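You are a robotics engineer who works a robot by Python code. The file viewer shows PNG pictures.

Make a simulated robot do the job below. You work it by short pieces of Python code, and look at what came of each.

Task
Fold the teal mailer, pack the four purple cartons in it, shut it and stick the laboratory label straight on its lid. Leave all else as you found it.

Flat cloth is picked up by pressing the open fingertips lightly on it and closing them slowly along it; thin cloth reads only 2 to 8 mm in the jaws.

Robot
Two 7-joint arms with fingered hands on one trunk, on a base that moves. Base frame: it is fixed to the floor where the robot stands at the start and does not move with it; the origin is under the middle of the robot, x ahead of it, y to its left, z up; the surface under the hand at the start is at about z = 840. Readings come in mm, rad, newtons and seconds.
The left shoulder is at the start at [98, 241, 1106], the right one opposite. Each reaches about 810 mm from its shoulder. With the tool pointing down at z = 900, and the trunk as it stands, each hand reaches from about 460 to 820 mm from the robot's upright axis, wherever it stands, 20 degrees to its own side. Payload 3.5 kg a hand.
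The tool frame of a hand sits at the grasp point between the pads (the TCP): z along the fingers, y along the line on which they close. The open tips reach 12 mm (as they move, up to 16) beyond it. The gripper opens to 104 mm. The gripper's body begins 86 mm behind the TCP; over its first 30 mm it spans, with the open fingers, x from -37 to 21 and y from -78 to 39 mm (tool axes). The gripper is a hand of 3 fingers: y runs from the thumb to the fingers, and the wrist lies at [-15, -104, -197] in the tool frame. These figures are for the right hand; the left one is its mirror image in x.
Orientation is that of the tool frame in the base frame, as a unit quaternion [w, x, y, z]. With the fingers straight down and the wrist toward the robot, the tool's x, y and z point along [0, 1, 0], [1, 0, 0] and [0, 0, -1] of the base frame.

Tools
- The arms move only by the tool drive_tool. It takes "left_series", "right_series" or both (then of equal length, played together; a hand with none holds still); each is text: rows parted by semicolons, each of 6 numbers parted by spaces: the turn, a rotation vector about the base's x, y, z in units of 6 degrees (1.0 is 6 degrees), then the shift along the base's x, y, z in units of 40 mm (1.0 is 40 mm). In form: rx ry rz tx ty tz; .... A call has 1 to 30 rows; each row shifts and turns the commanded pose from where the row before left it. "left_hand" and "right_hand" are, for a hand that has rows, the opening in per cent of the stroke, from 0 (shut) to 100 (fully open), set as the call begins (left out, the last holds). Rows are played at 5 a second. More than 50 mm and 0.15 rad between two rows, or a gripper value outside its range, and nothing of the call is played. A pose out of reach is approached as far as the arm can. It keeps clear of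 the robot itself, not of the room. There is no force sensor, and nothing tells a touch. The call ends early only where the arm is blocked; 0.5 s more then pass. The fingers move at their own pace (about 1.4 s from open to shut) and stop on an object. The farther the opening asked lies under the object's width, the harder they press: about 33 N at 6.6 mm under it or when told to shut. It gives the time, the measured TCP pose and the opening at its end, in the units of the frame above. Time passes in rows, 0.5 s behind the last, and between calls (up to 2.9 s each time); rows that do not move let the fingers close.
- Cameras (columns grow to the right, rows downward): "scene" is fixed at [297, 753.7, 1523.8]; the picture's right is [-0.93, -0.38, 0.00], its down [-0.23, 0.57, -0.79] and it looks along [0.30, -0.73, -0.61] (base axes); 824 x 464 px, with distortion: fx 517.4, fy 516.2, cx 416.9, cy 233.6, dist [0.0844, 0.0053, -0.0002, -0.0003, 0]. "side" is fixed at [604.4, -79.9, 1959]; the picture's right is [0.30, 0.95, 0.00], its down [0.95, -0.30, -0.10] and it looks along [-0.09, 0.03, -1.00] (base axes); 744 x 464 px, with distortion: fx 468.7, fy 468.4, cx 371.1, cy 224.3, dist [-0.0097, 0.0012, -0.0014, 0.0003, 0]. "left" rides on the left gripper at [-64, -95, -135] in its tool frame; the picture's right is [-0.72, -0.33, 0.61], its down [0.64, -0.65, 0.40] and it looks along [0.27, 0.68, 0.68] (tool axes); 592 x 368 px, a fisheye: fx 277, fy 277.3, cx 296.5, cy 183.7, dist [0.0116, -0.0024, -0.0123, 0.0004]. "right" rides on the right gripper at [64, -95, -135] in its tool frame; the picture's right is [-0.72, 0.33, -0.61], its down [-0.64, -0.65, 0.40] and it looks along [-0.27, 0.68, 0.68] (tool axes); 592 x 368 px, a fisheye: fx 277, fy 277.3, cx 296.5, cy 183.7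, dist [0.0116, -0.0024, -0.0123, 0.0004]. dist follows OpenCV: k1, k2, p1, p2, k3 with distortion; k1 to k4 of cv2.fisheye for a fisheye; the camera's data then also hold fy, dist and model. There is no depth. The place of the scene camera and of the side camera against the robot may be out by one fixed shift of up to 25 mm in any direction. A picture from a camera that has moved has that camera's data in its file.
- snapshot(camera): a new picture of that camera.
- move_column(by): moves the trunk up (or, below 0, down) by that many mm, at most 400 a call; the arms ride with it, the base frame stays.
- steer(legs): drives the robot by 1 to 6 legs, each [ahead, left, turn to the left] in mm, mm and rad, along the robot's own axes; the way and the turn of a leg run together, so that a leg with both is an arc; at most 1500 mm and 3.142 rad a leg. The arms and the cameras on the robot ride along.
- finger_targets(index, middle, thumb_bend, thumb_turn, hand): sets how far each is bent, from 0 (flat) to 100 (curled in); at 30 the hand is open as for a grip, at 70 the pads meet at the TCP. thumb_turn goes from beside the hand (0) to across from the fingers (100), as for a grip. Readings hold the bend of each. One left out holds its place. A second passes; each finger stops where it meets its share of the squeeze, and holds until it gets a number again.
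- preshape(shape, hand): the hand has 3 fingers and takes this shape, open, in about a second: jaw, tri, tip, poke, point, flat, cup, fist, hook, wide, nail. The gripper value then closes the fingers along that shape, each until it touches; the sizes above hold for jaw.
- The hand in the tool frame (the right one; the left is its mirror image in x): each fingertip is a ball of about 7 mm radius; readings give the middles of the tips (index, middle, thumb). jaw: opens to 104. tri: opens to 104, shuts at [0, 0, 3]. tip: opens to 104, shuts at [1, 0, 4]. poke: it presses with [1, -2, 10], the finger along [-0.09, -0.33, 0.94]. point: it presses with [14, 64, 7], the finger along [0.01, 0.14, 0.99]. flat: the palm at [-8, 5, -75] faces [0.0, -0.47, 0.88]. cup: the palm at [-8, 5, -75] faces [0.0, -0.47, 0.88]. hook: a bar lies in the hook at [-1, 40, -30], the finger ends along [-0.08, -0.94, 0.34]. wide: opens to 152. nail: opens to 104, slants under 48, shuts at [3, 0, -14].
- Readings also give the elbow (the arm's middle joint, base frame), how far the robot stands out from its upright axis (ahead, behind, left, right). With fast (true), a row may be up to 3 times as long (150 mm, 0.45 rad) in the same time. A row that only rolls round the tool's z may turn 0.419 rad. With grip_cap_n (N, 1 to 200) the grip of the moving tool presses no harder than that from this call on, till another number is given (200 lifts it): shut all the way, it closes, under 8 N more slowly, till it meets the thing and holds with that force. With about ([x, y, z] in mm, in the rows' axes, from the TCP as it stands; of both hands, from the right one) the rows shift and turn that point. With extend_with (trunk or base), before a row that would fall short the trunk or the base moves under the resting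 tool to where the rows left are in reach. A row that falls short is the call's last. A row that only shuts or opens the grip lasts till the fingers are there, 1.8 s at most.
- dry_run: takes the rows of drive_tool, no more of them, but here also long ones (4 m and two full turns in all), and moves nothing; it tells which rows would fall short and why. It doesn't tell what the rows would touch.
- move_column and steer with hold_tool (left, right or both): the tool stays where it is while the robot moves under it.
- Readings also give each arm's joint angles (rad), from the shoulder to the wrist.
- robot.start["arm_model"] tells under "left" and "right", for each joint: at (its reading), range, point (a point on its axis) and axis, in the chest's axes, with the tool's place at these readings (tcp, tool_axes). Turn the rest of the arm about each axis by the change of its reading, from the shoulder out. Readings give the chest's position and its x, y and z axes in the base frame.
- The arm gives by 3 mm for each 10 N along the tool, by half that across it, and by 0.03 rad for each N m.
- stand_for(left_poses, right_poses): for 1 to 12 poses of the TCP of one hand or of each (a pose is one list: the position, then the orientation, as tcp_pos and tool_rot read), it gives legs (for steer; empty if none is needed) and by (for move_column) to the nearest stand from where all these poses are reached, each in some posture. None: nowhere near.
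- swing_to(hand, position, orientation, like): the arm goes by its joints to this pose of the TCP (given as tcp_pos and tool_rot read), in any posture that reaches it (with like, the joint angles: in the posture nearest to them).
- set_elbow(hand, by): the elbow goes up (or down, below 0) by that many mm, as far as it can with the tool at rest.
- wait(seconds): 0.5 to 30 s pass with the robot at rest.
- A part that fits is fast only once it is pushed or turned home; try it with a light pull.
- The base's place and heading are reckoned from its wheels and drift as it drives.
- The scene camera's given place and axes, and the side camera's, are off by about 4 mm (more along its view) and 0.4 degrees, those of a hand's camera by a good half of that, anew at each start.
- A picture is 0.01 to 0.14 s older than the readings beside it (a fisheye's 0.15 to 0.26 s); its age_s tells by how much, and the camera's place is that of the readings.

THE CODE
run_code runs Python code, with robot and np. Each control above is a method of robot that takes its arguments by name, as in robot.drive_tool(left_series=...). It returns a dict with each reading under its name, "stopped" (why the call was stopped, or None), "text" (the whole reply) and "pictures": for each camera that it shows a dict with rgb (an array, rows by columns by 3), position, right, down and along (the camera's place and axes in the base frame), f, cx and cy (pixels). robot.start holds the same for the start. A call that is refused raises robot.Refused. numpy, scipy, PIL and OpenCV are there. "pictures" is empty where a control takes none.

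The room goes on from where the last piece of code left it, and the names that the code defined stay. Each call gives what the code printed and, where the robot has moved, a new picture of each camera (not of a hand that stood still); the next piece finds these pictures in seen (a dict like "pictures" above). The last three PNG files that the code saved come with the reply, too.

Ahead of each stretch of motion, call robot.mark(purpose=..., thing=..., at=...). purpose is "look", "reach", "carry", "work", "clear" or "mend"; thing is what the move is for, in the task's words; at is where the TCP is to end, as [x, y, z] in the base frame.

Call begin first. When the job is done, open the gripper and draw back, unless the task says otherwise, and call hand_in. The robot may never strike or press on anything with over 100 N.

Request:
begin()

```text
The code runs in /workdir/runs/start0.
t: 0.0
left_tcp_pos: [565.1, 56.3, 1216.5]
left_tool_rot: [0.0, 0.707, 0.708, 0.0]
left_opening: 103.7
left_shape: jaw
left_bend: [30.0, 30.0, 30.0, 97.0]
left_fingertips: [[-5.8, 58.7, 2.6], [11.1, 58.3, 4.1], [-0.1, -59.1, 1.4]]
left_joint angles: [2.119, 0.129, -0.911, 1.248, 1.028, -2.011, 0.888]
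left_elbow: [377.4, 254.4, 1219.6]
right_tcp_pos: [385.7, -410.7, 1130.6]
right_tool_rot: [0.0, 0.707, 0.708, 0.0]
right_opening: 103.3
right_shape: jaw
right_bend: [30.0, 30.0, 30.0, 97.0]
right_fingertips: [[5.7, 57.3, 3.1], [-11.2, 59.9, 3.8], [-0.2, -59.4, 1.9]]
right_joint angles: [0.44, 1.595, 0.646, 2.086, 1.702, -1.752, 0.539]
right_elbow: [116.2, -540.4, 1132.5]
trunk travel left (down, up): [-204.0, 550.0]
robot x, y, heading: [-0.8, 1.6, 0.0]
stands out: [640.0, 240.0, 332.0, 605.0]
chest position: [78.7, -0.5, 1110.8]
chest axes: [[0.9762, 0.0, -0.2169], [0.0, 1.0, 0.0], [0.2169, 0.0, 0.9762]]
at 0 s; pictures: scene, right, left, side
```

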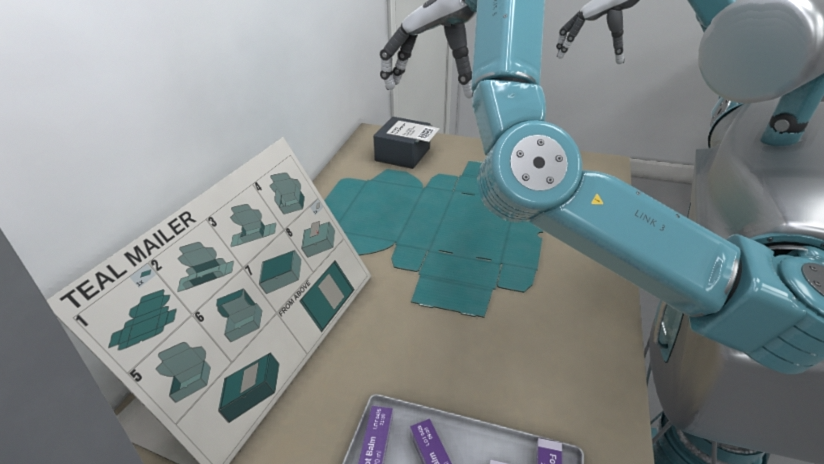

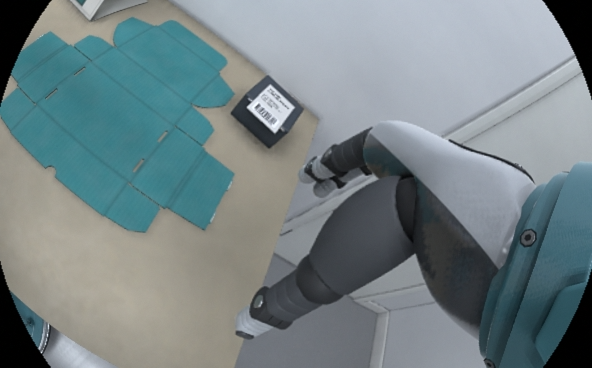

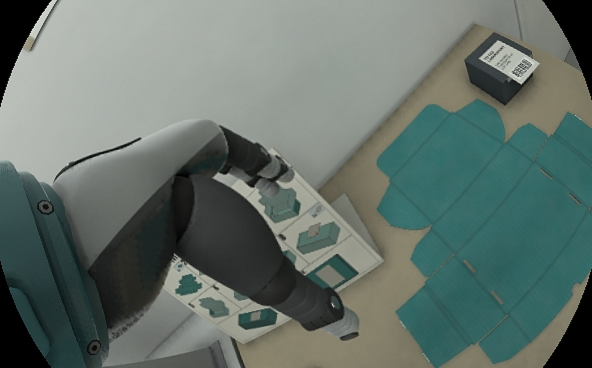

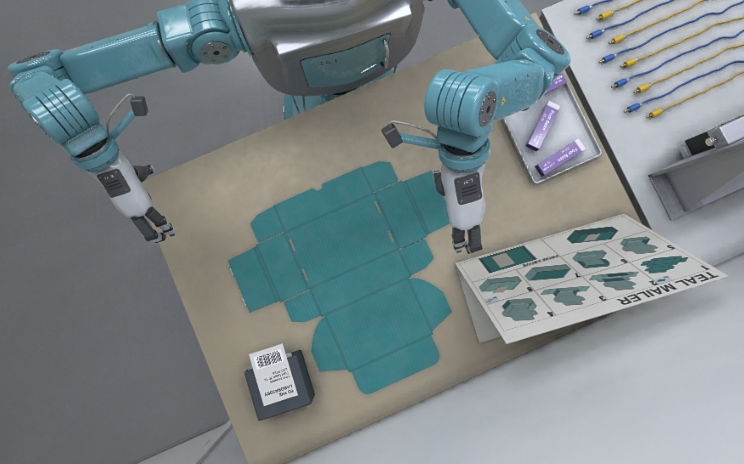

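```python
import cv2, numpy as np
from PIL import Image
print(robot.start.keys())
P=robot.start['pictures']
for k,v in P.items():
    print(k,{a:(b if a!='rgb' else b.shape) for a,b in v.items()})
print(robot.start['arm_model'])
def crop(im,x0,y0,x1,y1,s,name):
    c=im[y0:y1,x0:x1]
    c=cv2.resize(c,None,fx=s,fy=s,interpolation=cv2.INTER_CUBIC)
    Image.fromarray(c).save(name)
crop(P['scene']['rgb'],40,130,380,464,4,'a.png')
crop(P['side']['rgb'],210,140,480,430,4,'b.png')
crop(P['scene']['rgb'],300,100,600,464,3,'c.png')
```

```text
dict_keys(['stopped', 'text', 't', 'left_tcp_pos', 'left_tool_rot', 'left_opening', 'left_shape', 'left_bend', 'left_fingertips', 'left_joint angles', 'left_elbow', 'right_tcp_pos', 'right_tool_rot', 'right_opening', 'right_shape', 'right_bend', 'right_fingertips', 'right_joint angles', 'right_elbow', 'trunk travel left (down, up)', 'robot x, y, heading', 'stands out', 'chest position', 'chest axes', 'pictures', 'arm_model'])
scene {'position': array([ 297. ,  753.7, 1523.8]), 'right': array([-0.926 , -0.3775,  0.    ]), 'down': array([-0.232 ,  0.5692, -0.7887]), 'along': array([ 0.2977, -0.7304, -0.6147]), 'f': 517.4, 'cx': 416.9, 'cy': 233.6, 'fy': 516.2, 'dist': array([ 0.0844,  0.0053, -0.0002, -0.0003,  0.    ]), 'model': 'radial', 'age_s': 0.036, 'rgb': (464, 824, 3)}
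right {'position': array([ 291.2, -345. , 1265.6]), 'right': array([ 0.3276, -0.7184,  0.6136]), 'down': array([-0.6524, -0.6418, -0.4032]), 'along': array([ 0.6835, -0.2682, -0.6789]), 'f': 277.0, 'cx': 296.5, 'cy': 183.7, 'fy': 277.3, 'dist': array([ 0.0116, -0.0024, -0.0123,  0.0004]), 'model': 'fisheye', 'age_s': 0.202, 'rgb': (368, 592, 3)}
left {'position': array([ 468.9,   -7.6, 1352.6]), 'right': array([-0.3261, -0.7203, -0.6122]), 'down': array([-0.6531,  0.6399, -0.405 ]), 'along': array([ 0.6835,  0.2677, -0.6791]), 'f': 277.0, 'cx': 296.5, 'cy': 183.7, 'fy': 277.3, 'dist': array([ 0.0116, -0.0024, -0.0123,  0.0004]), 'model': 'fisheye', 'age_s': 0.225, 'rgb': (368, 592, 3)}
side {'position': array([ 604.4,  -79.9, 1959. ]), 'right': array([0.3034, 0.9529, 0.    ]), 'down': array([ 0.9485, -0.302 , -0.0953]), 'along': array([-0.0908,  0.0289, -0.9954]), 'f': 468.7, 'cx': 371.1, 'cy': 224.3, 'fy': 468.4, 'dist': array([-0.0097,  0.0012, -0.0014,  0.0003,  0.    ]), 'model': 'radial', 'age_s': 0.027, 'rgb': (464, 744, 3)}
{'left': {'at': [2.11883, 0.12828, -0.91036, 1.24791, 1.028, -2.0101, 0.88802], 'range': [[-1.15192, 2.96706], [-0.40143, 2.56563], [-2.56563, 2.56563], [0.03491, 2.51327], [-2.86234, 2.86234], [-2.00713, 2.00713], [-3.00197, 3.00197]], 'point': [[20.0, 173.5, 0.0], [20.0, 240.5, 0.0], [96.6, 252.1, 46.8], [268.6, 256.6, 172.4], [298.0, 204.7, 244.5], [307.0, 71.8, 379.0], [348.8, 71.8, 343.3]], 'axis': [[0.0, -1.0, 0.0], [-0.5211, 0.0, 0.8535], [-0.8465, -0.128, -0.5168], [0.4785, -0.6084, -0.6332], [-0.0473, 0.7022, -0.7104], [-0.5036, -0.631, -0.5901], [-0.7606, -0.0001, 0.6492]], 'slides': [False, False, False, False, False, False, False], 'tcp': [451.7, 56.7, 209.1], 'tool_axes': [[0.0, 1.0, 0.0], [0.9762, 0.0, 0.2168], [0.2168, 0.0001, -0.9762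]]}, 'right': {'at': [0.44, 1.59523, 0.6463, 2.08619, 1.70082, -1.75214, 0.53878], 'range': [[-1.15192, 2.96706], [-0.40143, 2.56563], [-2.56563, 2.56563], [0.03491, 2.51327], [-2.86234, 2.86234], [-2.00713, 2.00713], [-3.00197, 3.00197]], 'point': [[20.0, -173.5, 0.0], [20.0, -240.5, 0.0], [19.1, -331.0, 2.0], [30.2, -541.6, 32.1], [73.2, -521.4, 112.8], [150.9, -425.6, 256.4], [192.7, -425.7, 220.8]], 'axis': [[0.0, -1.0, 0.0], [-0.9048, 0.0, -0.4259], [-0.0104, -0.9997, 0.0221], [-0.8848, 0.0195, 0.4656], [0.4105, 0.5056, 0.7589], [0.3334, -0.8578, 0.3911], [0.7607, -0.0002, -0.6491]], 'slides': [False, False, False, False, False, False, False], 'tcp': [295.6, -410.6, 86.5], 'tool_axes': [[-0.0005, 1.0, -0.001], [0.9762, 0.0007, 0.2169], [0.2169, -0.0008, -0.9762]]}}
at 0 s; pictures: a.png, b.png, c.png
```

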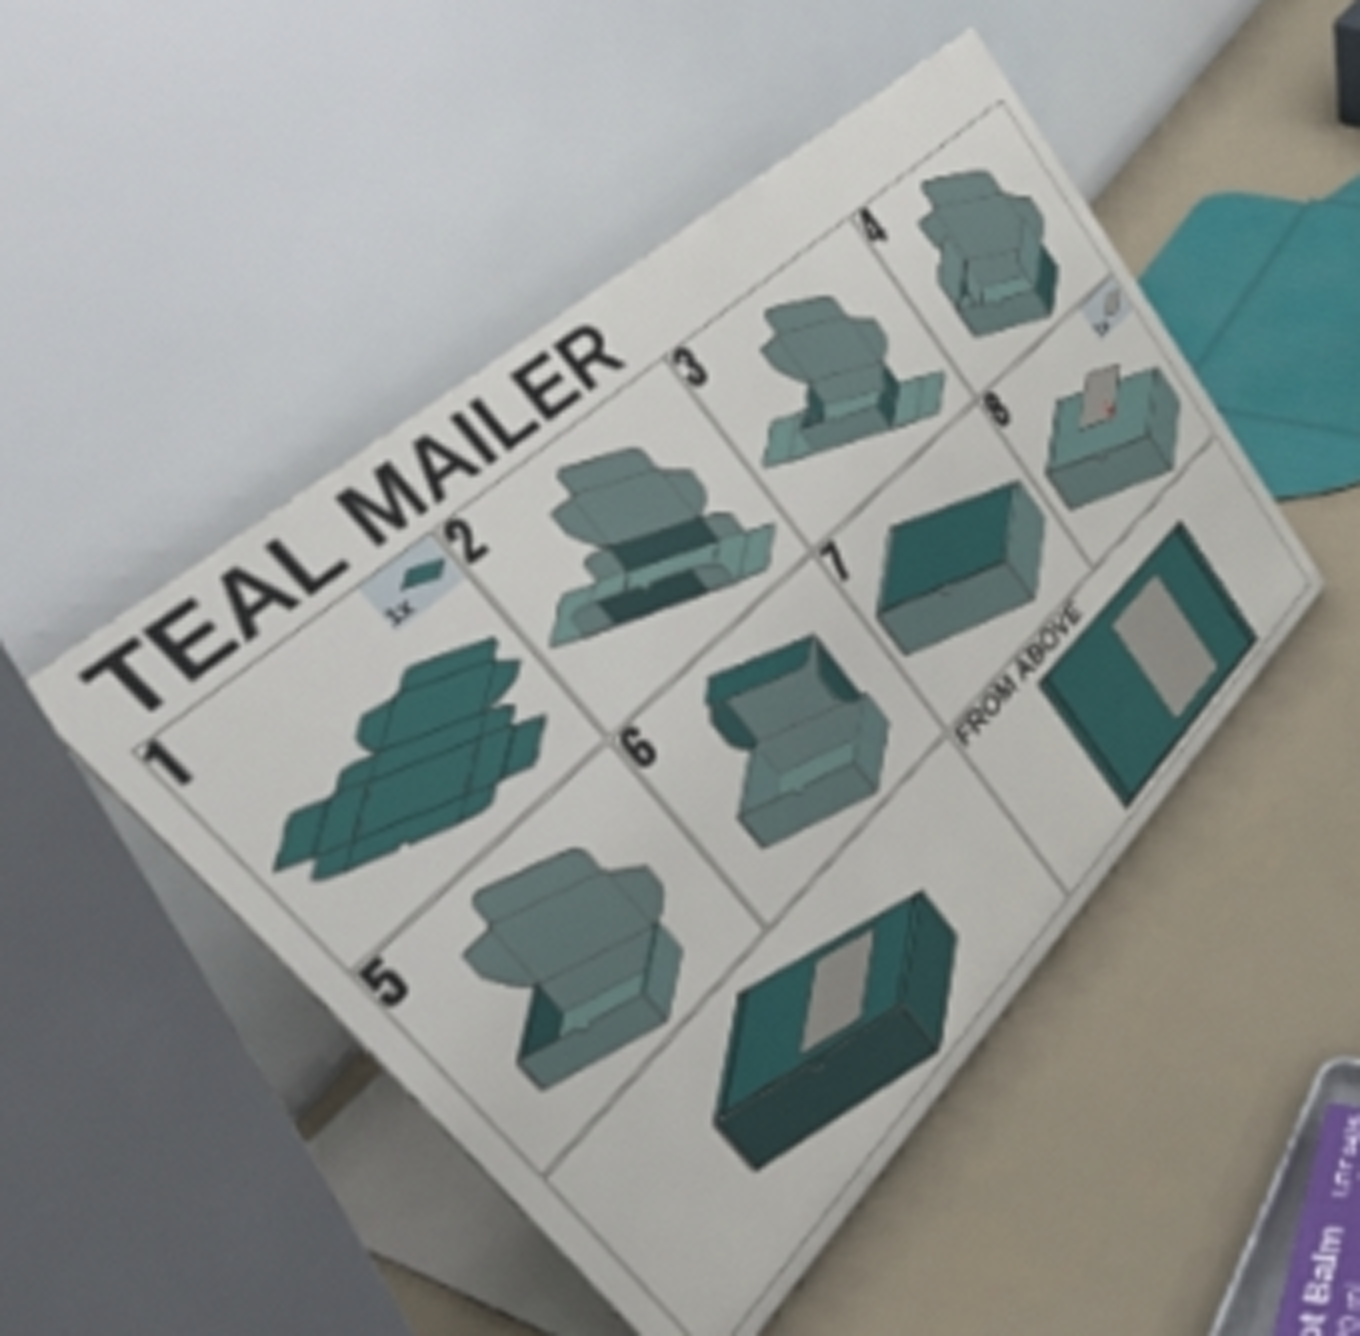

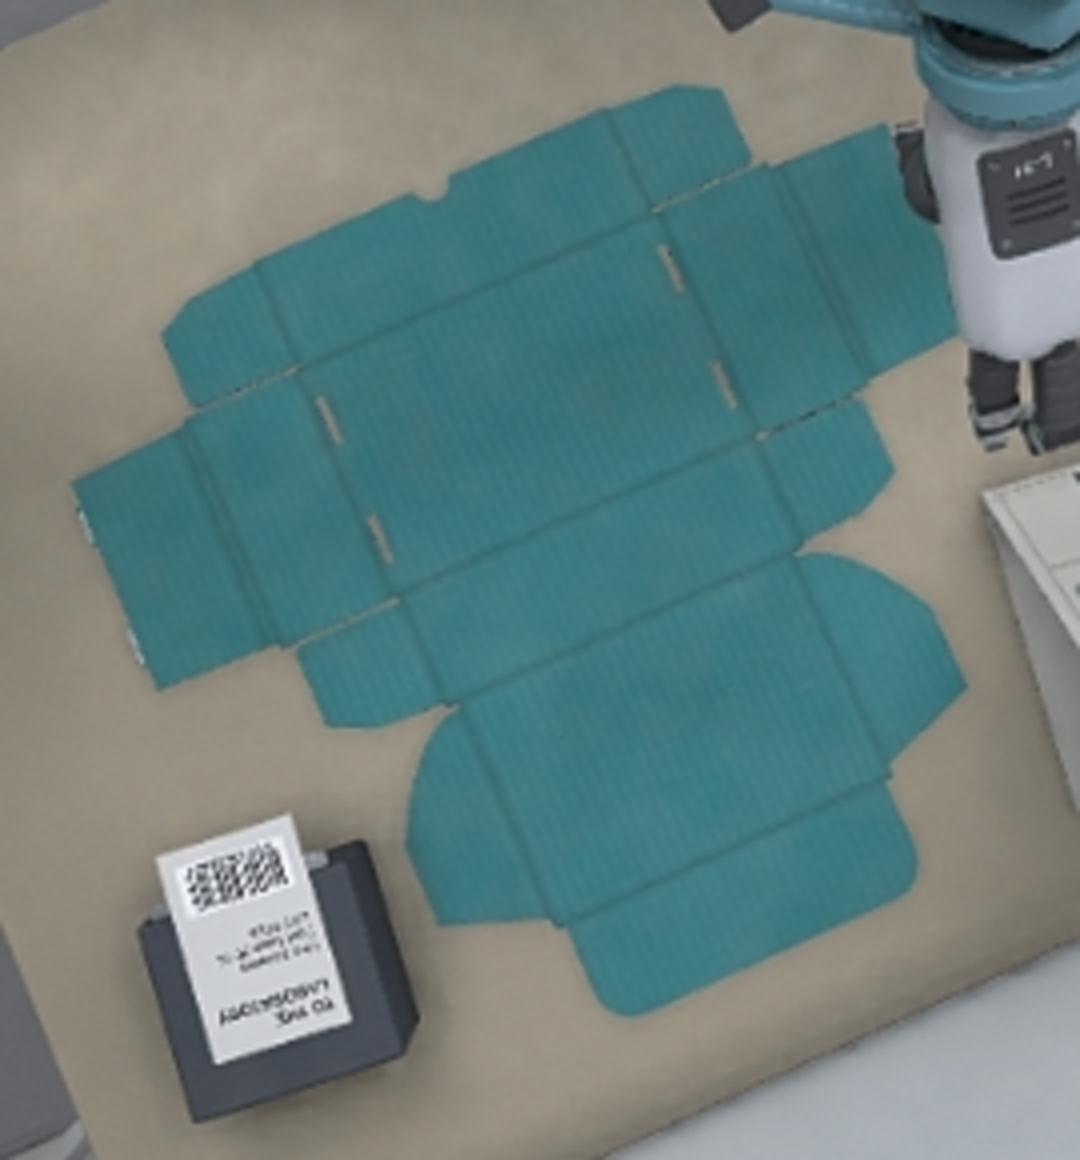

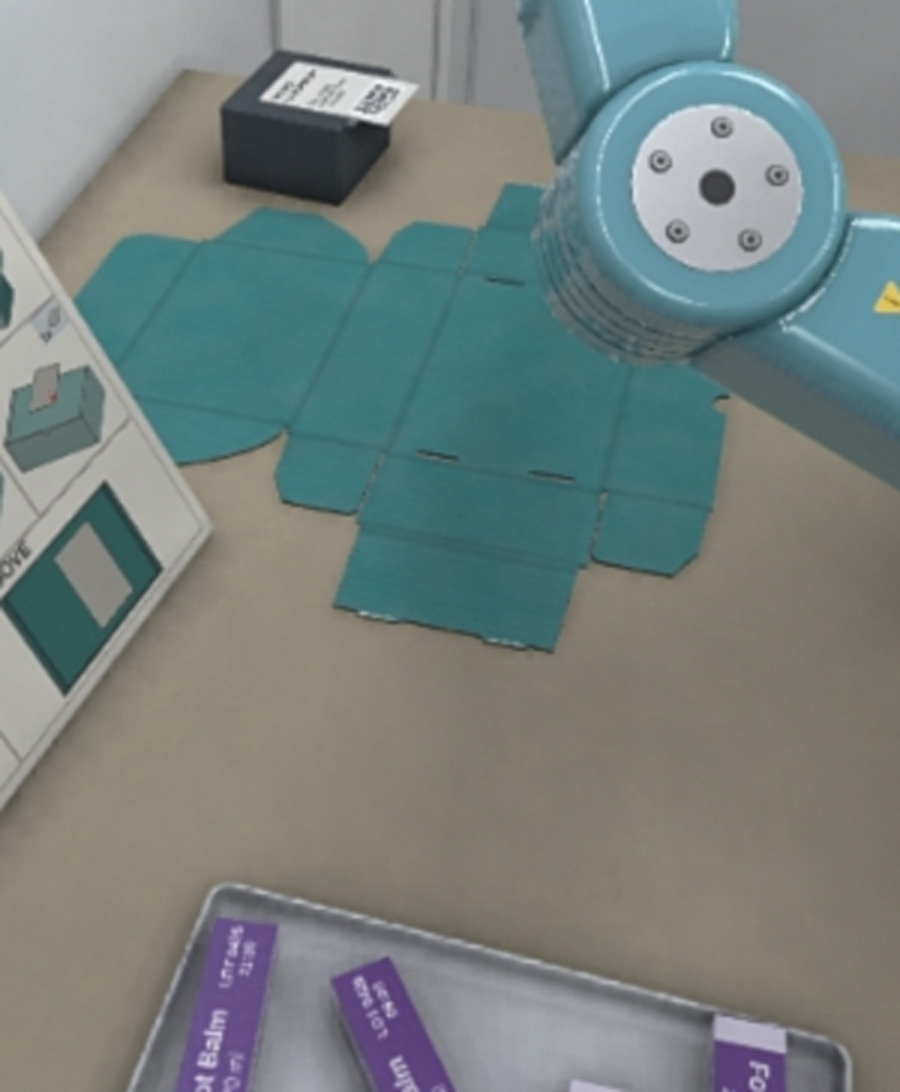

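```python
from scipy.spatial.transform import Rotation as Rot
def proj(cam,pts):
    pts=np.asarray(pts,float); sh=pts.shape[:-1]; p=pts.reshape(-1,3)-cam['position']
    x=p@cam['right']; y=p@cam['down']; z=p@cam['along']
    d=cam['dist']
    if cam['model']=='fisheye':
        r=np.hypot(x,y); th=np.arctan2(r,z)
        td=th*(1+d[0]*th**2+d[1]*th**4+d[2]*th**6+d[3]*th**8)
        s=td/np.maximum(r,1e-9); u=x*s; v=y*s
        bad=th>1.35
    else:
        a=x/z;b=y/z;r2=a*a+b*b
        k=1+d[0]*r2+d[1]*r2**2+d[4]*r2**3
        u=a*k+2*d[2]*a*b+d[3]*(r2+2*a*a); v=b*k+d[2]*(r2+2*b*b)+2*d[3]*a*b
        bad=z<=0
    o=np.stack([cam['f']*u+cam['cx'],cam['fy']*v+cam['cy']],-1)
    o[bad]=-1e4
    return o.reshape(sh+(2,))
def ray(cam,uv):
    u=(uv[0]-cam['cx'])/cam['f']; v=(uv[1]-cam['cy'])/cam['fy']; d=cam['dist']
    if cam['model']=='fisheye':
        td=np.hypot(u,v); th=td
        for i in range(30): th=td/(1+d[0]*th**2+d[1]*th**4+d[2]*th**6+d[3]*th**8)
        s=np.sin(th)/max(td,1e-9); c=np.array([u*s,v*s,np.cos(th)])
    else:
        a,b=u,v
        for i in range(30):
            r2=a*a+b*b;k=1+d[0]*r2+d[1]*r2**2+d[4]*r2**3
            a,b=(u-2*d[2]*a*b-d[3]*(r2+2*a*a))/k,(v-d[2]*(r2+2*b*b)-2*d[3]*a*b)/k
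        c=np.array([a,b,1.]);c/=np.linalg.norm(c)
    r=c[0]*cam['right']+c[1]*cam['down']+c[2]*cam['along']
    return r/np.linalg.norm(r)
def onz(cam,uv,z):
    r=ray(cam,uv);return cam['position']+r*(z-cam['position'][2])/r[2]
def tri(obs):
    A=np.zeros((3,3));b=np.zeros(3)
    for cam,uv in obs:
        r=ray(cam,uv);M=np.eye(3)-np.outer(r,r);A+=M;b+=M@cam['position']
    p=np.linalg.solve(A,b)
    return p,[np.round(proj(c,p)-np.array(uv),1) for c,uv in obs]
def ortho(cam,x0,x1,y0,y1,z,s=2,grid=50,img=None):
    # up = +x, left = +y
    xs=x1-np.arange(int((x1-x0)*s))/s; ys=y1-np.arange(int((y1-y0)*s))/s
    X,Y=np.meshgrid(xs,ys,indexing='ij')
    uv=proj(cam,np.stack([X,Y,np.full_like(X,z)],-1)).astype(np.float32)
    im=cv2.remap(cam['rgb'] if img is None else img,uv[...,0],uv[...,1],cv2.INTER_CUBIC)
    im=np.ascontiguousarray(im)
    if grid:
        for x in range(int(np.ceil(x0/grid)*grid),int(x1),grid):
            r=int((x1-x)*s);cv2.line(im,(0,r),(12,r),(255,255,0),1);cv2.putText(im,str(x),(14,r+4),0,0.4,(255,255,0),1)
            for y in range(int(np.ceil(y0/grid)*grid),int(y1),grid):
                c=int((y1-y)*s);cv2.drawMarker(im,(c,r),(255,60,60),cv2.MARKER_CROSS,5,1)
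        for y in range(int(np.ceil(y0/grid)*grid),int(y1),grid):
            c=int((y1-y)*s);cv2.line(im,(c,0),(c,12),(255,255,0),1);cv2.putText(im,str(y),(c-14,24),0,0.4,(255,255,0),1)
    return im
def save(im,n): Image.fromarray(im).save(n)
def snap(c,n=1):
    ims=[]
    for i in range(n):
        r=robot.snapshot(camera=c); p=r['pictures'][c]; ims.append(p['rgb'].astype(float))
    p=dict(p); p['rgb']=np.clip(np.mean(ims,0)+.5,0,255).astype(np.uint8); return p
S0={c:snap(c,4) for c in ['side','scene','left','right']}
save(ortho(S0['side'],200,960,-480,520,840,1.4),'a.png')
save(ortho(S0['left'],380,920,-380,200,840,2),'b.png')
save(ortho(S0['right'],380,920,-380,200,840,2),'c.png')
print(robot.snapshot(camera='side')['text'])
```

```text
taken
at 0 s; pictures: a.png, b.png, c.png
```

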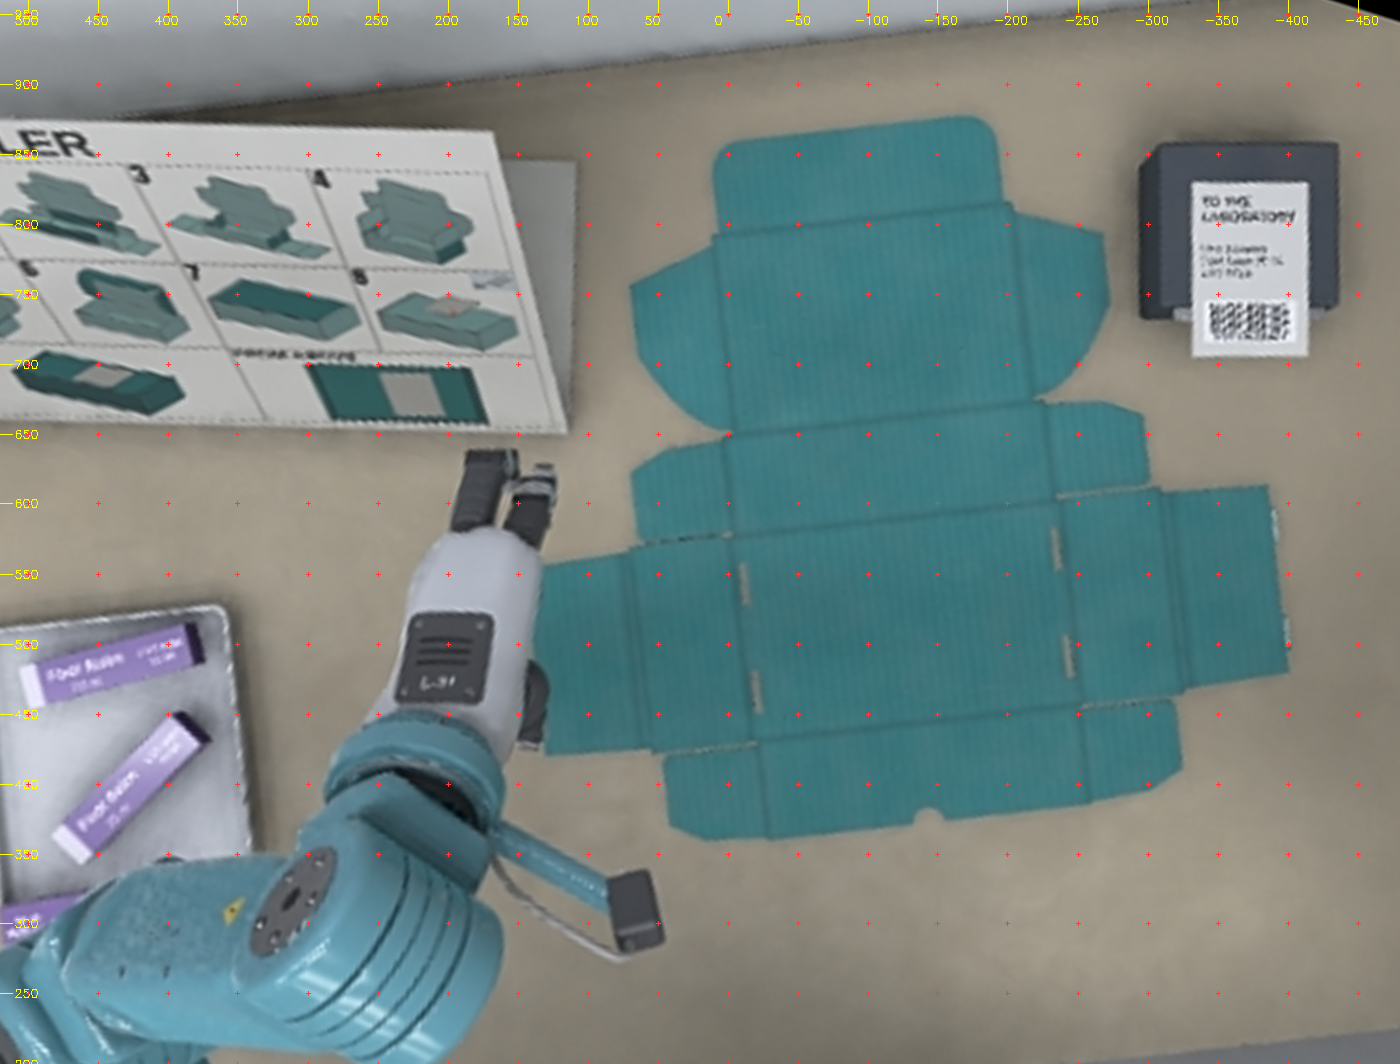

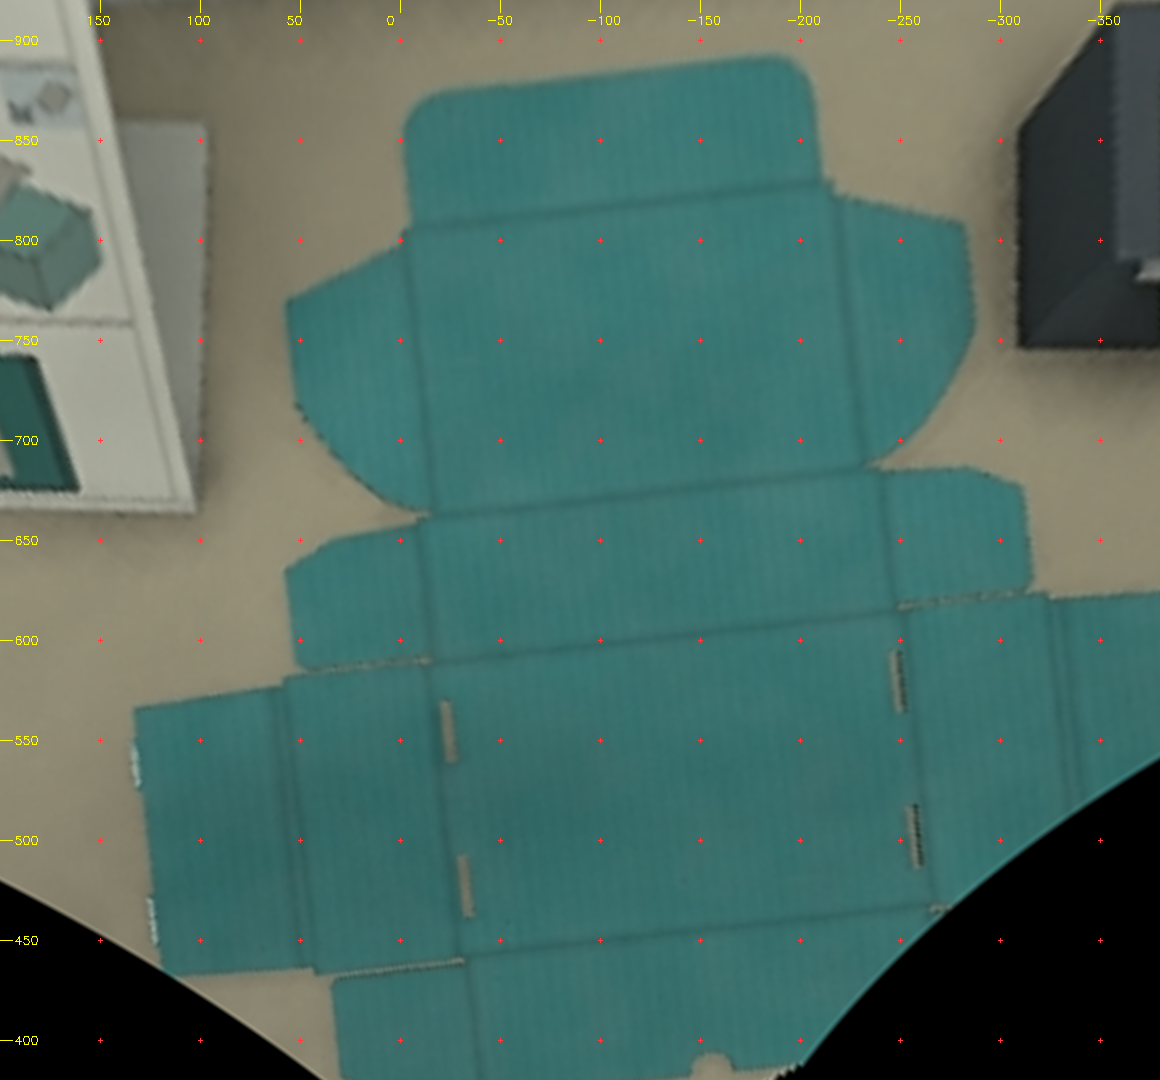

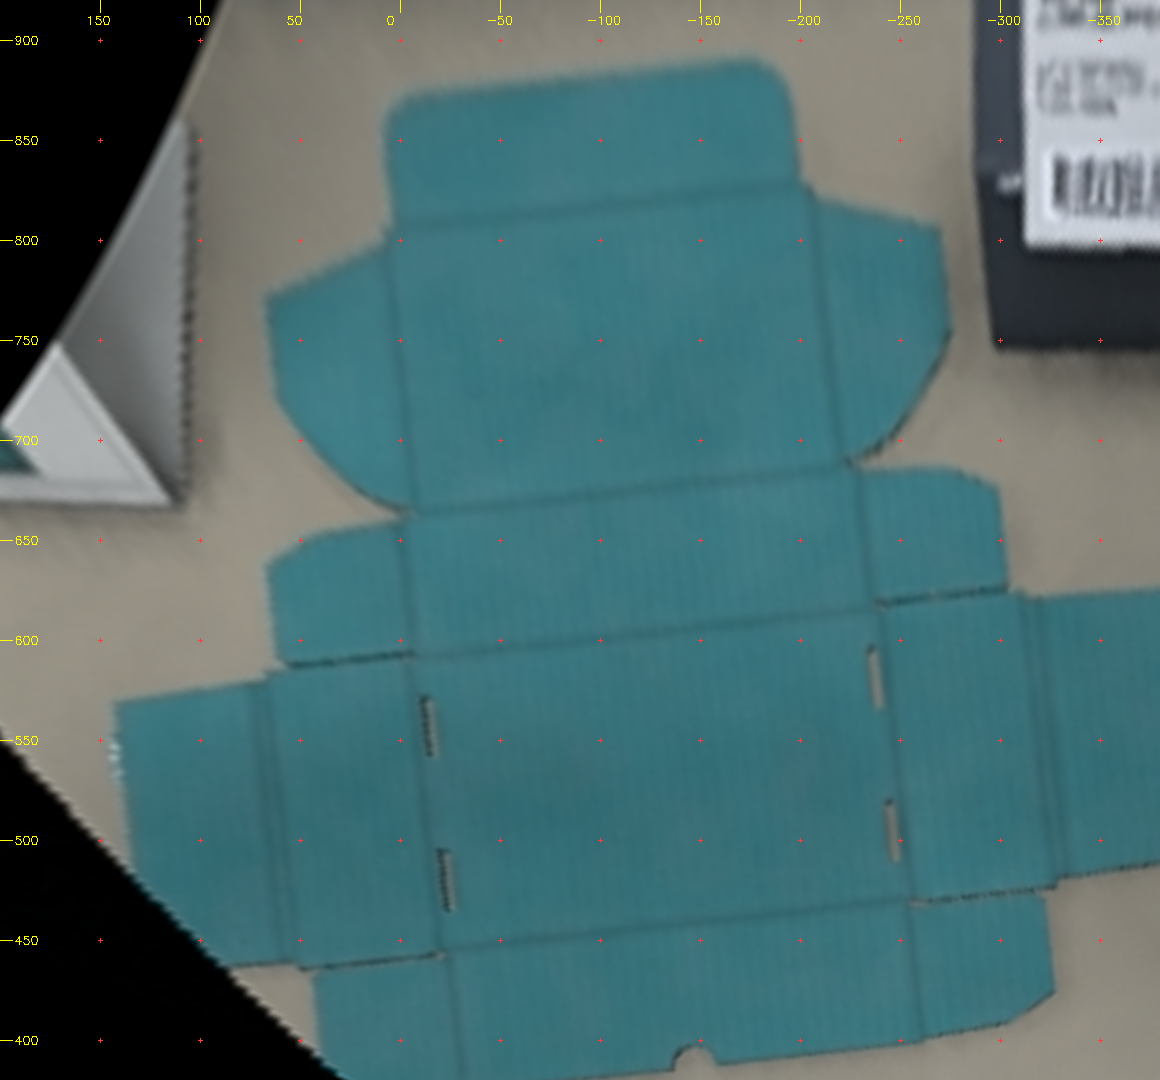

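```python
S0={c:snap(c,10) for c in ['side','scene','left','right']}
def cr(im,x0,y0,x1,y1,s):
    return cv2.resize(im[y0:y1,x0:x1],None,fx=s,fy=s,interpolation=cv2.INTER_CUBIC)
def hcat(l):
    h=max(i.shape[0] for i in l); return np.hstack([np.pad(i,((0,h-i.shape[0]),(0,4),(0,0))) for i in l])
def vcat(l):
    w=max(i.shape[1] for i in l); return np.vstack([np.pad(i,((0,4),(0,w-i.shape[1]),(0,0))) for i in l])
def gam(im,g=0.6): return (255*(im/255.)**g).astype(np.uint8)
save(gam(vcat([hcat([cr(S0['right']['rgb'],285,125,385,215,6),cr(S0['right']['rgb'],220,260,320,350,6)]),hcat([cr(S0['left']['rgb'],215,125,315,215,6),cr(S0['left']['rgb'],280,265,380,355,6)])])),'a.png')
save(gam(hcat([cr(S0['scene']['rgb'],370,0,490,110,7),cr(S0['scene']['rgb'],545,0,645,80,7)])),'b.png')
save(cr(S0['scene']['rgb'],320,150,560,330,6),'c.png')
```

```text
at 0 s; pictures: a.png, b.png, c.png
```

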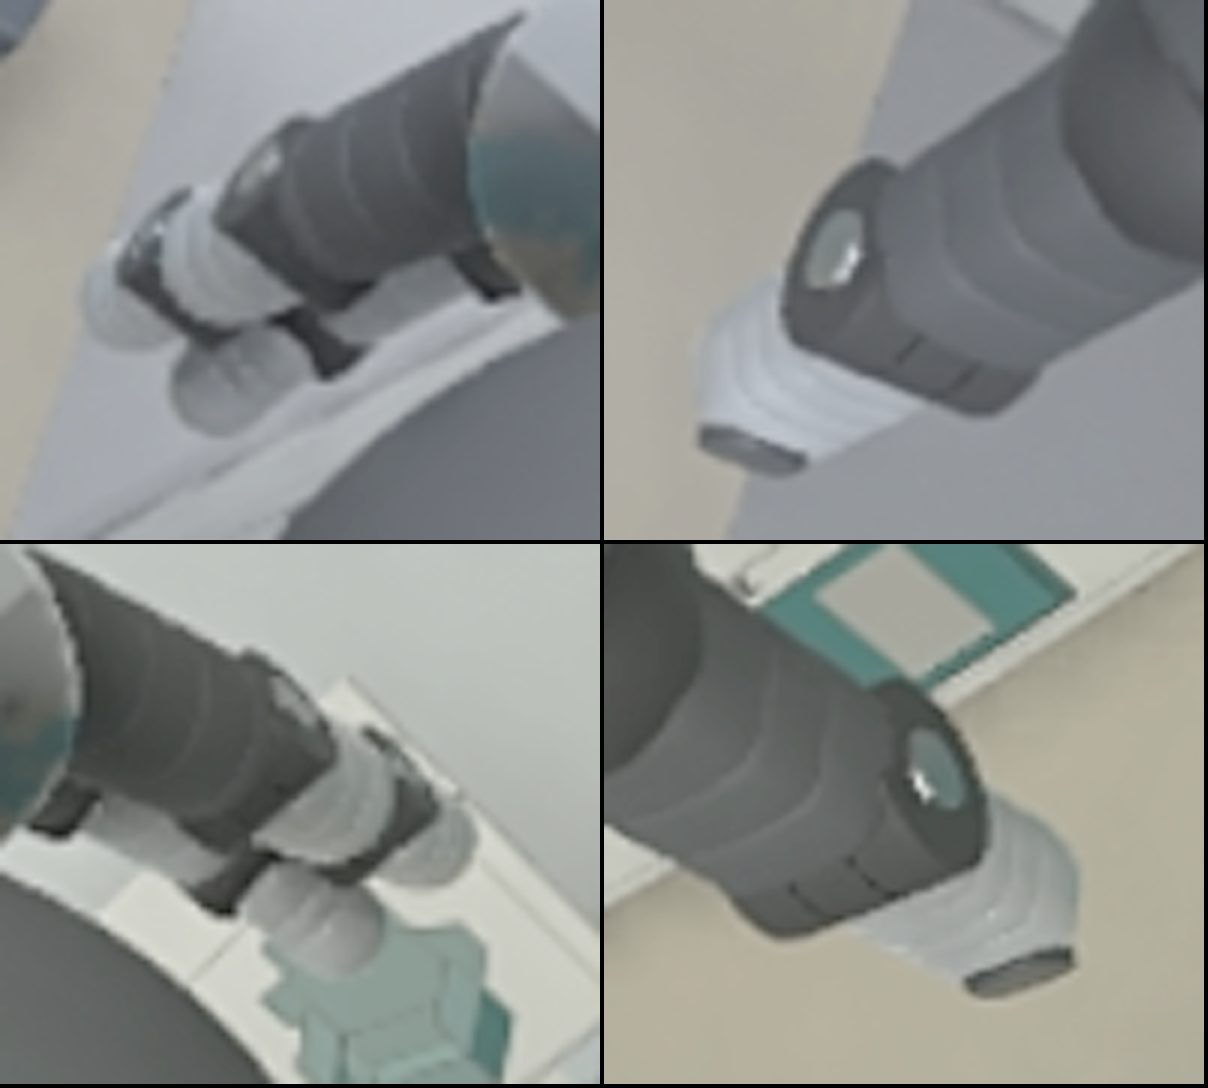

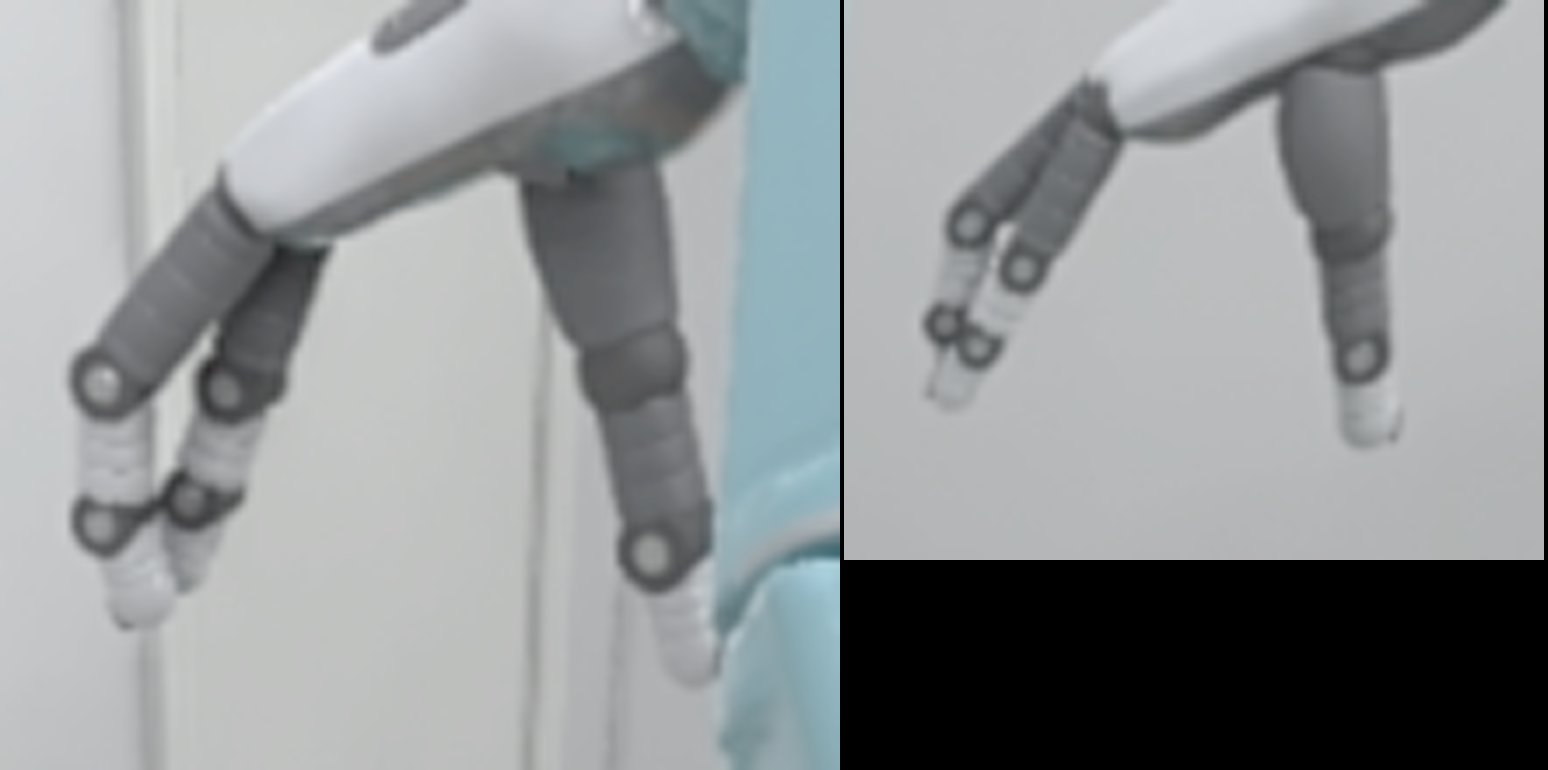

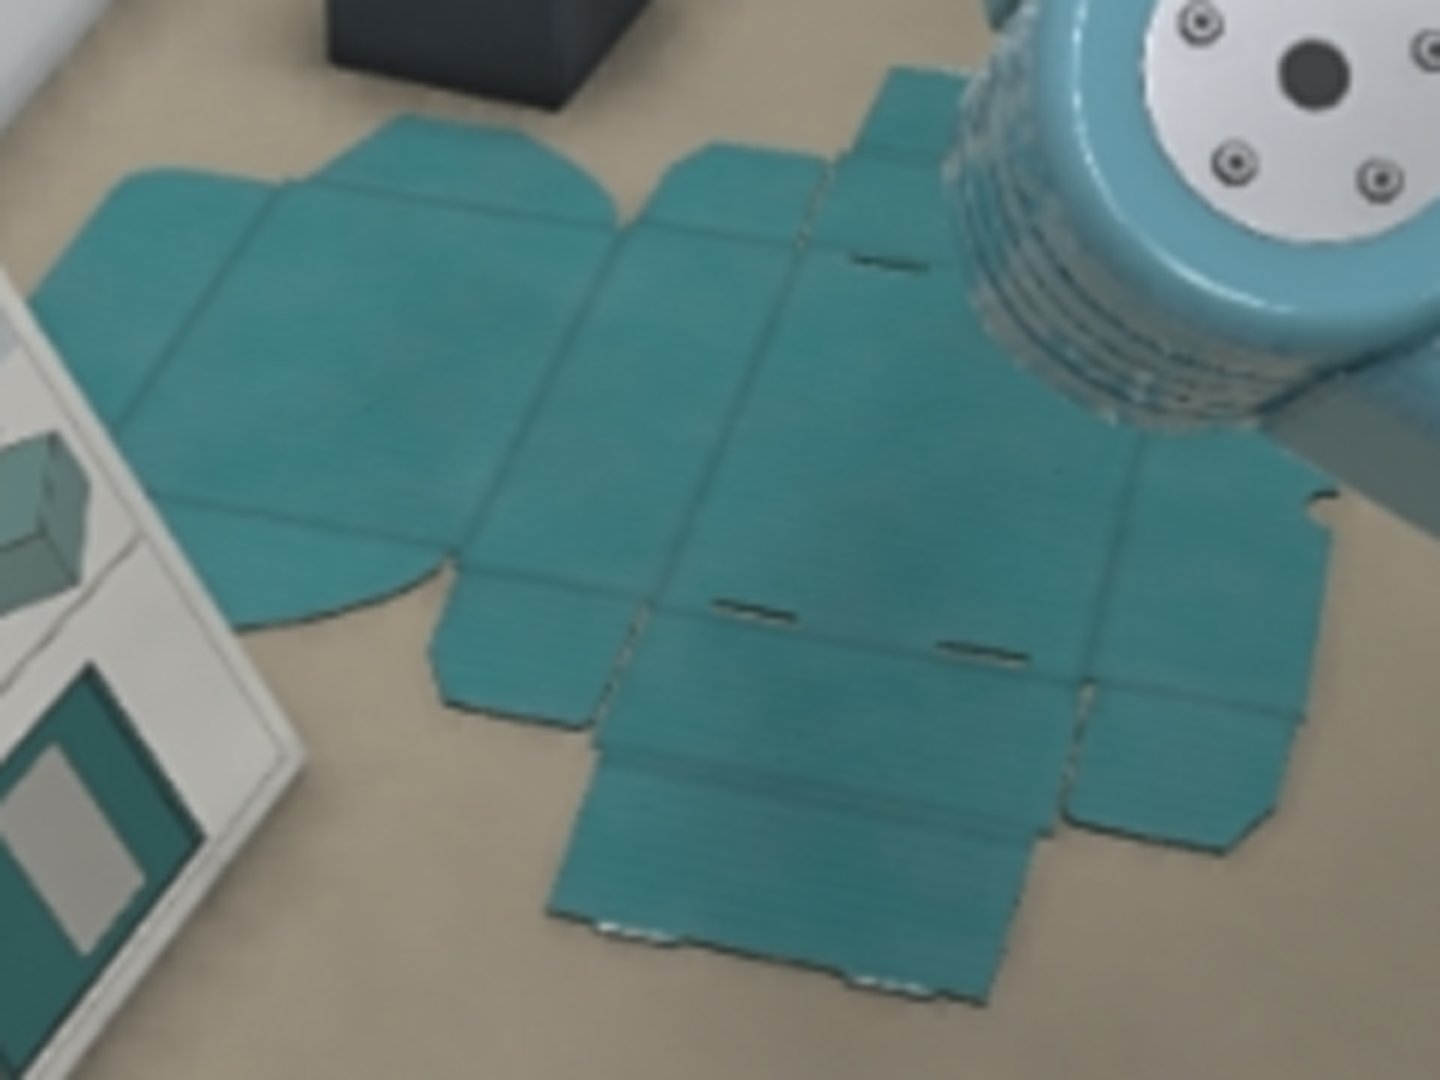

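```python
# feature points in the left ortho (pixel col,row at s=2, x1=920,y1=200)
fp={'slotLB':(448,732),'slotLF':(466,886),'slotRB':(898,681),'slotRF':(916,836),
'innLB':(134,708),'innLF':(163,973),'spLB':(284,680),'spLF':(313,972),'earLB':(286,570),'lidLB':(428,516),'lidRB':(870,466),
'dustL':(286,301),'dustR':(964,222),'tuckL':(415,105),'tuckR':(800,65),'lidLT':(404,235),'lidRT':(832,188),'earRB':(1022,487),'spRB':(1045,594),'notch':(712,1058),'earLF':(335,980),'cLB':(430,660),'cLF':(463,962),'cRB':(900,607)}
def tealness(im):
    f=im.astype(np.float32); return ((f[...,1]+f[...,2])/2-f[...,0])/(f.sum(-1)/3+5)
obs={}
init={'left':(0,0),'right':(1,11),'side':(-13,13),'scene':(0,0)}
O={c:tealness(ortho(S0[c],300,960,-460,220,840,2,grid=0)) for c in S0}
save(hcat([ortho(S0['scene'],300,960,-460,220,840,1),ortho(S0['right'],300,960,-460,220,840,1)]),'a.png')
def o2p(x,y): return int(round((220-y)*2)),int(round((960-x)*2))
res={}
for n,(c_,r_) in fp.items():
    x=920-r_/2;y=200-c_/2
    c0,r0=o2p(x,y);w=36
    T=O['left'][r0-w:r0+w+1,c0-w:c0+w+1]
    row={}
    for c in ['right','side','scene']:
        c1,r1=o2p(x+init[c][0],y+init[c][1]);m=w+(16 if c!='scene' else 60)
        I=O[c][r1-m:r1+m+1,c1-m:c1+m+1]
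        R=cv2.matchTemplate(cv2.GaussianBlur(I,(0,0),1.5),cv2.GaussianBlur(T,(0,0),1.5),cv2.TM_CCOEFF_NORMED)
        _,mx,_,(a,b)=cv2.minMaxLoc(R)
        da=db=0
        if 0<a<R.shape[1]-1 and 0<b<R.shape[0]-1:
            da=.5*(R[b,a-1]-R[b,a+1])/(R[b,a-1]-2*R[b,a]+R[b,a+1]); db=.5*(R[b-1,a]-R[b+1,a])/(R[b-1,a]-2*R[b,a]+R[b+1,a])
        yy=220-(c1-m+w+a+da)/2; xx=960-(r1-m+w+b+db)/2
        row[c]=(xx,yy,mx)
    res[n]=((x,y),row)
    print(n,x,y,{c:(round(v[0]-x,1),round(v[1]-y,1),round(v[2],2)) for c,v in row.items()})
```

```text
slotLB 554.0 -24.0 {'right': (np.float32(1.5), np.float32(8.4), 0.97), 'side': (np.float32(-12.0), np.float32(12.5), 0.99), 'scene': (np.float32(-4.1), np.float32(0.9), 0.93)}
slotLF 477.0 -33.0 {'right': (np.float32(2.6), np.float32(8.4), 0.97), 'side': (np.float32(-11.4), np.float32(12.4), 0.99), 'scene': (np.float32(-4.5), np.float32(0.8), 0.92)}
slotRB 579.5 -249.0 {'right': (np.float32(0.9), np.float32(10.6), 0.99), 'side': (np.float32(-11.9), np.float32(13.9), 0.99), 'scene': (np.float32(-0.6), np.float32(4.8), 0.77)}
slotRF 502.0 -258.0 {'right': (np.float32(2.3), np.float32(10.6), 0.99), 'side': (np.float32(-10.6), np.float32(13.9), 0.99), 'scene': (np.float32(-4.1), np.float32(21.7), 0.38)}
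innLB 566.0 133.0 {'right': (np.float32(2.7), np.float32(9.3), 0.99), 'side': (-12.0, 5.0, 0.93), 'scene': (np.float32(-3.5), np.float32(-0.1), 1.0)}
innLF 433.5 118.5 {'right': (9.0, 3.0, 0.62), 'side': (np.float32(-11.6), np.float32(11.4), 0.92), 'scene': (np.float32(-4.5), np.float32(0.2), 0.98)}
spLB 580.0 58.0 {'right': (np.float32(2.3), np.float32(9.2), 0.99), 'side': (np.float32(-11.8), np.float32(12.2), 1.0), 'scene': (np.float32(-3.6), np.float32(0.3), 1.0)}
spLF 434.0 43.5 {'right': (np.float32(2.8), np.float32(8.9), 0.99), 'side': (np.float32(-10.8), np.float32(12.2), 1.0), 'scene': (np.float32(-4.2), np.float32(0.4), 1.0)}
earLB 635.0 57.0 {'right': (np.float32(2.2), np.float32(9.2), 0.99), 'side': (np.float32(-12.1), np.float32(12.1), 1.0), 'scene': (np.float32(-3.4), np.float32(-0.3), 1.0)}
lidLB 662.0 -14.0 {'right': (np.float32(1.3), np.float32(8.4), 0.99), 'side': (np.float32(-12.2), np.float32(12.1), 1.0), 'scene': (np.float32(-3.3), np.float32(0.2), 0.99)}
lidRB 687.0 -235.0 {'right': (np.float32(0.3), np.float32(10.1), 0.99), 'side': (np.float32(-12.6), np.float32(14.4), 1.0), 'scene': (np.float32(-5.0), np.float32(2.5), 0.99)}
dustL 769.5 57.0 {'right': (np.float32(1.2), np.float32(9.2), 0.99), 'side': (np.float32(-12.8), np.float32(12.3), 1.0), 'scene': (-30.0, -22.5, 0.9)}
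dustR 809.0 -282.0 {'right': (np.float32(-2.0), np.float32(12.8), 1.0), 'side': (np.float32(-14.1), np.float32(15.3), 1.0), 'scene': (np.float32(-4.9), np.float32(0.8), 0.99)}
tuckL 867.5 -7.5 {'right': (np.float32(-0.9), np.float32(9.4), 0.99), 'side': (np.float32(-14.3), np.float32(12.9), 1.0), 'scene': (14.5, -30.0, 0.79)}
tuckR 887.5 -200.0 {'right': (np.float32(-2.7), np.float32(11.6), 1.0), 'side': (np.float32(-14.9), np.float32(14.3), 1.0), 'scene': (np.float32(-5.1), np.float32(0.8), 0.99)}
lidLT 802.5 -2.0 {'right': (np.float32(-0.2), np.float32(8.9), 0.99), 'side': (np.float32(-13.5), np.float32(12.7), 1.0), 'scene': (-30.0, -4.5, 0.92)}
lidRT 826.0 -216.0 {'right': (np.float32(-1.6), np.float32(11.2), 1.0), 'side': (np.float32(-13.5), np.float32(14.3), 1.0), 'scene': (np.float32(-5.4), np.float32(1.1), 0.99)}
earRB 676.5 -311.0 {'right': (np.float32(0.4), np.float32(12.6), 1.0), 'side': (np.float32(-12.8), np.float32(15.0), 1.0), 'scene': (np.float32(-4.6), np.float32(1.6), 0.99)}
spRB 623.0 -322.5 {'right': (np.float32(0.6), np.float32(12.0), 0.99), 'side': (np.float32(-12.0), np.float32(15.0), 1.0), 'scene': (np.float32(-4.8), np.float32(1.7), 0.99)}
notch 391.0 -156.0 {'right': (np.float32(3.2), np.float32(8.9), 1.0), 'side': (np.float32(-10.2), np.float32(12.9), 1.0), 'scene': (np.float32(-4.0), np.float32(0.9), 0.99)}
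earLF 430.0 32.5 {'right': (np.float32(2.8), np.float32(8.8), 0.99), 'side': (np.float32(-10.8), np.float32(12.1), 1.0), 'scene': (np.float32(-4.2), np.float32(0.2), 0.99)}
cLB 590.0 -15.0 {'right': (np.float32(0.1), np.float32(7.2), 0.71), 'side': (np.float32(-11.8), np.float32(12.0), 0.95), 'scene': (np.float32(-3.9), np.float32(1.9), 0.96)}
cLF 439.0 -31.5 {'right': (np.float32(2.6), np.float32(8.8), 0.94), 'side': (np.float32(-10.9), np.float32(12.2), 0.97), 'scene': (np.float32(-4.2), np.float32(0.3), 0.97)}
cRB 616.5 -250.0 {'right': (np.float32(1.2), np.float32(12.9), 0.6), 'side': (np.float32(-11.7), np.float32(14.3), 0.99), 'scene': (np.float32(-4.7), np.float32(1.0), 0.94)}
at 0 s; pictures: a.png
```

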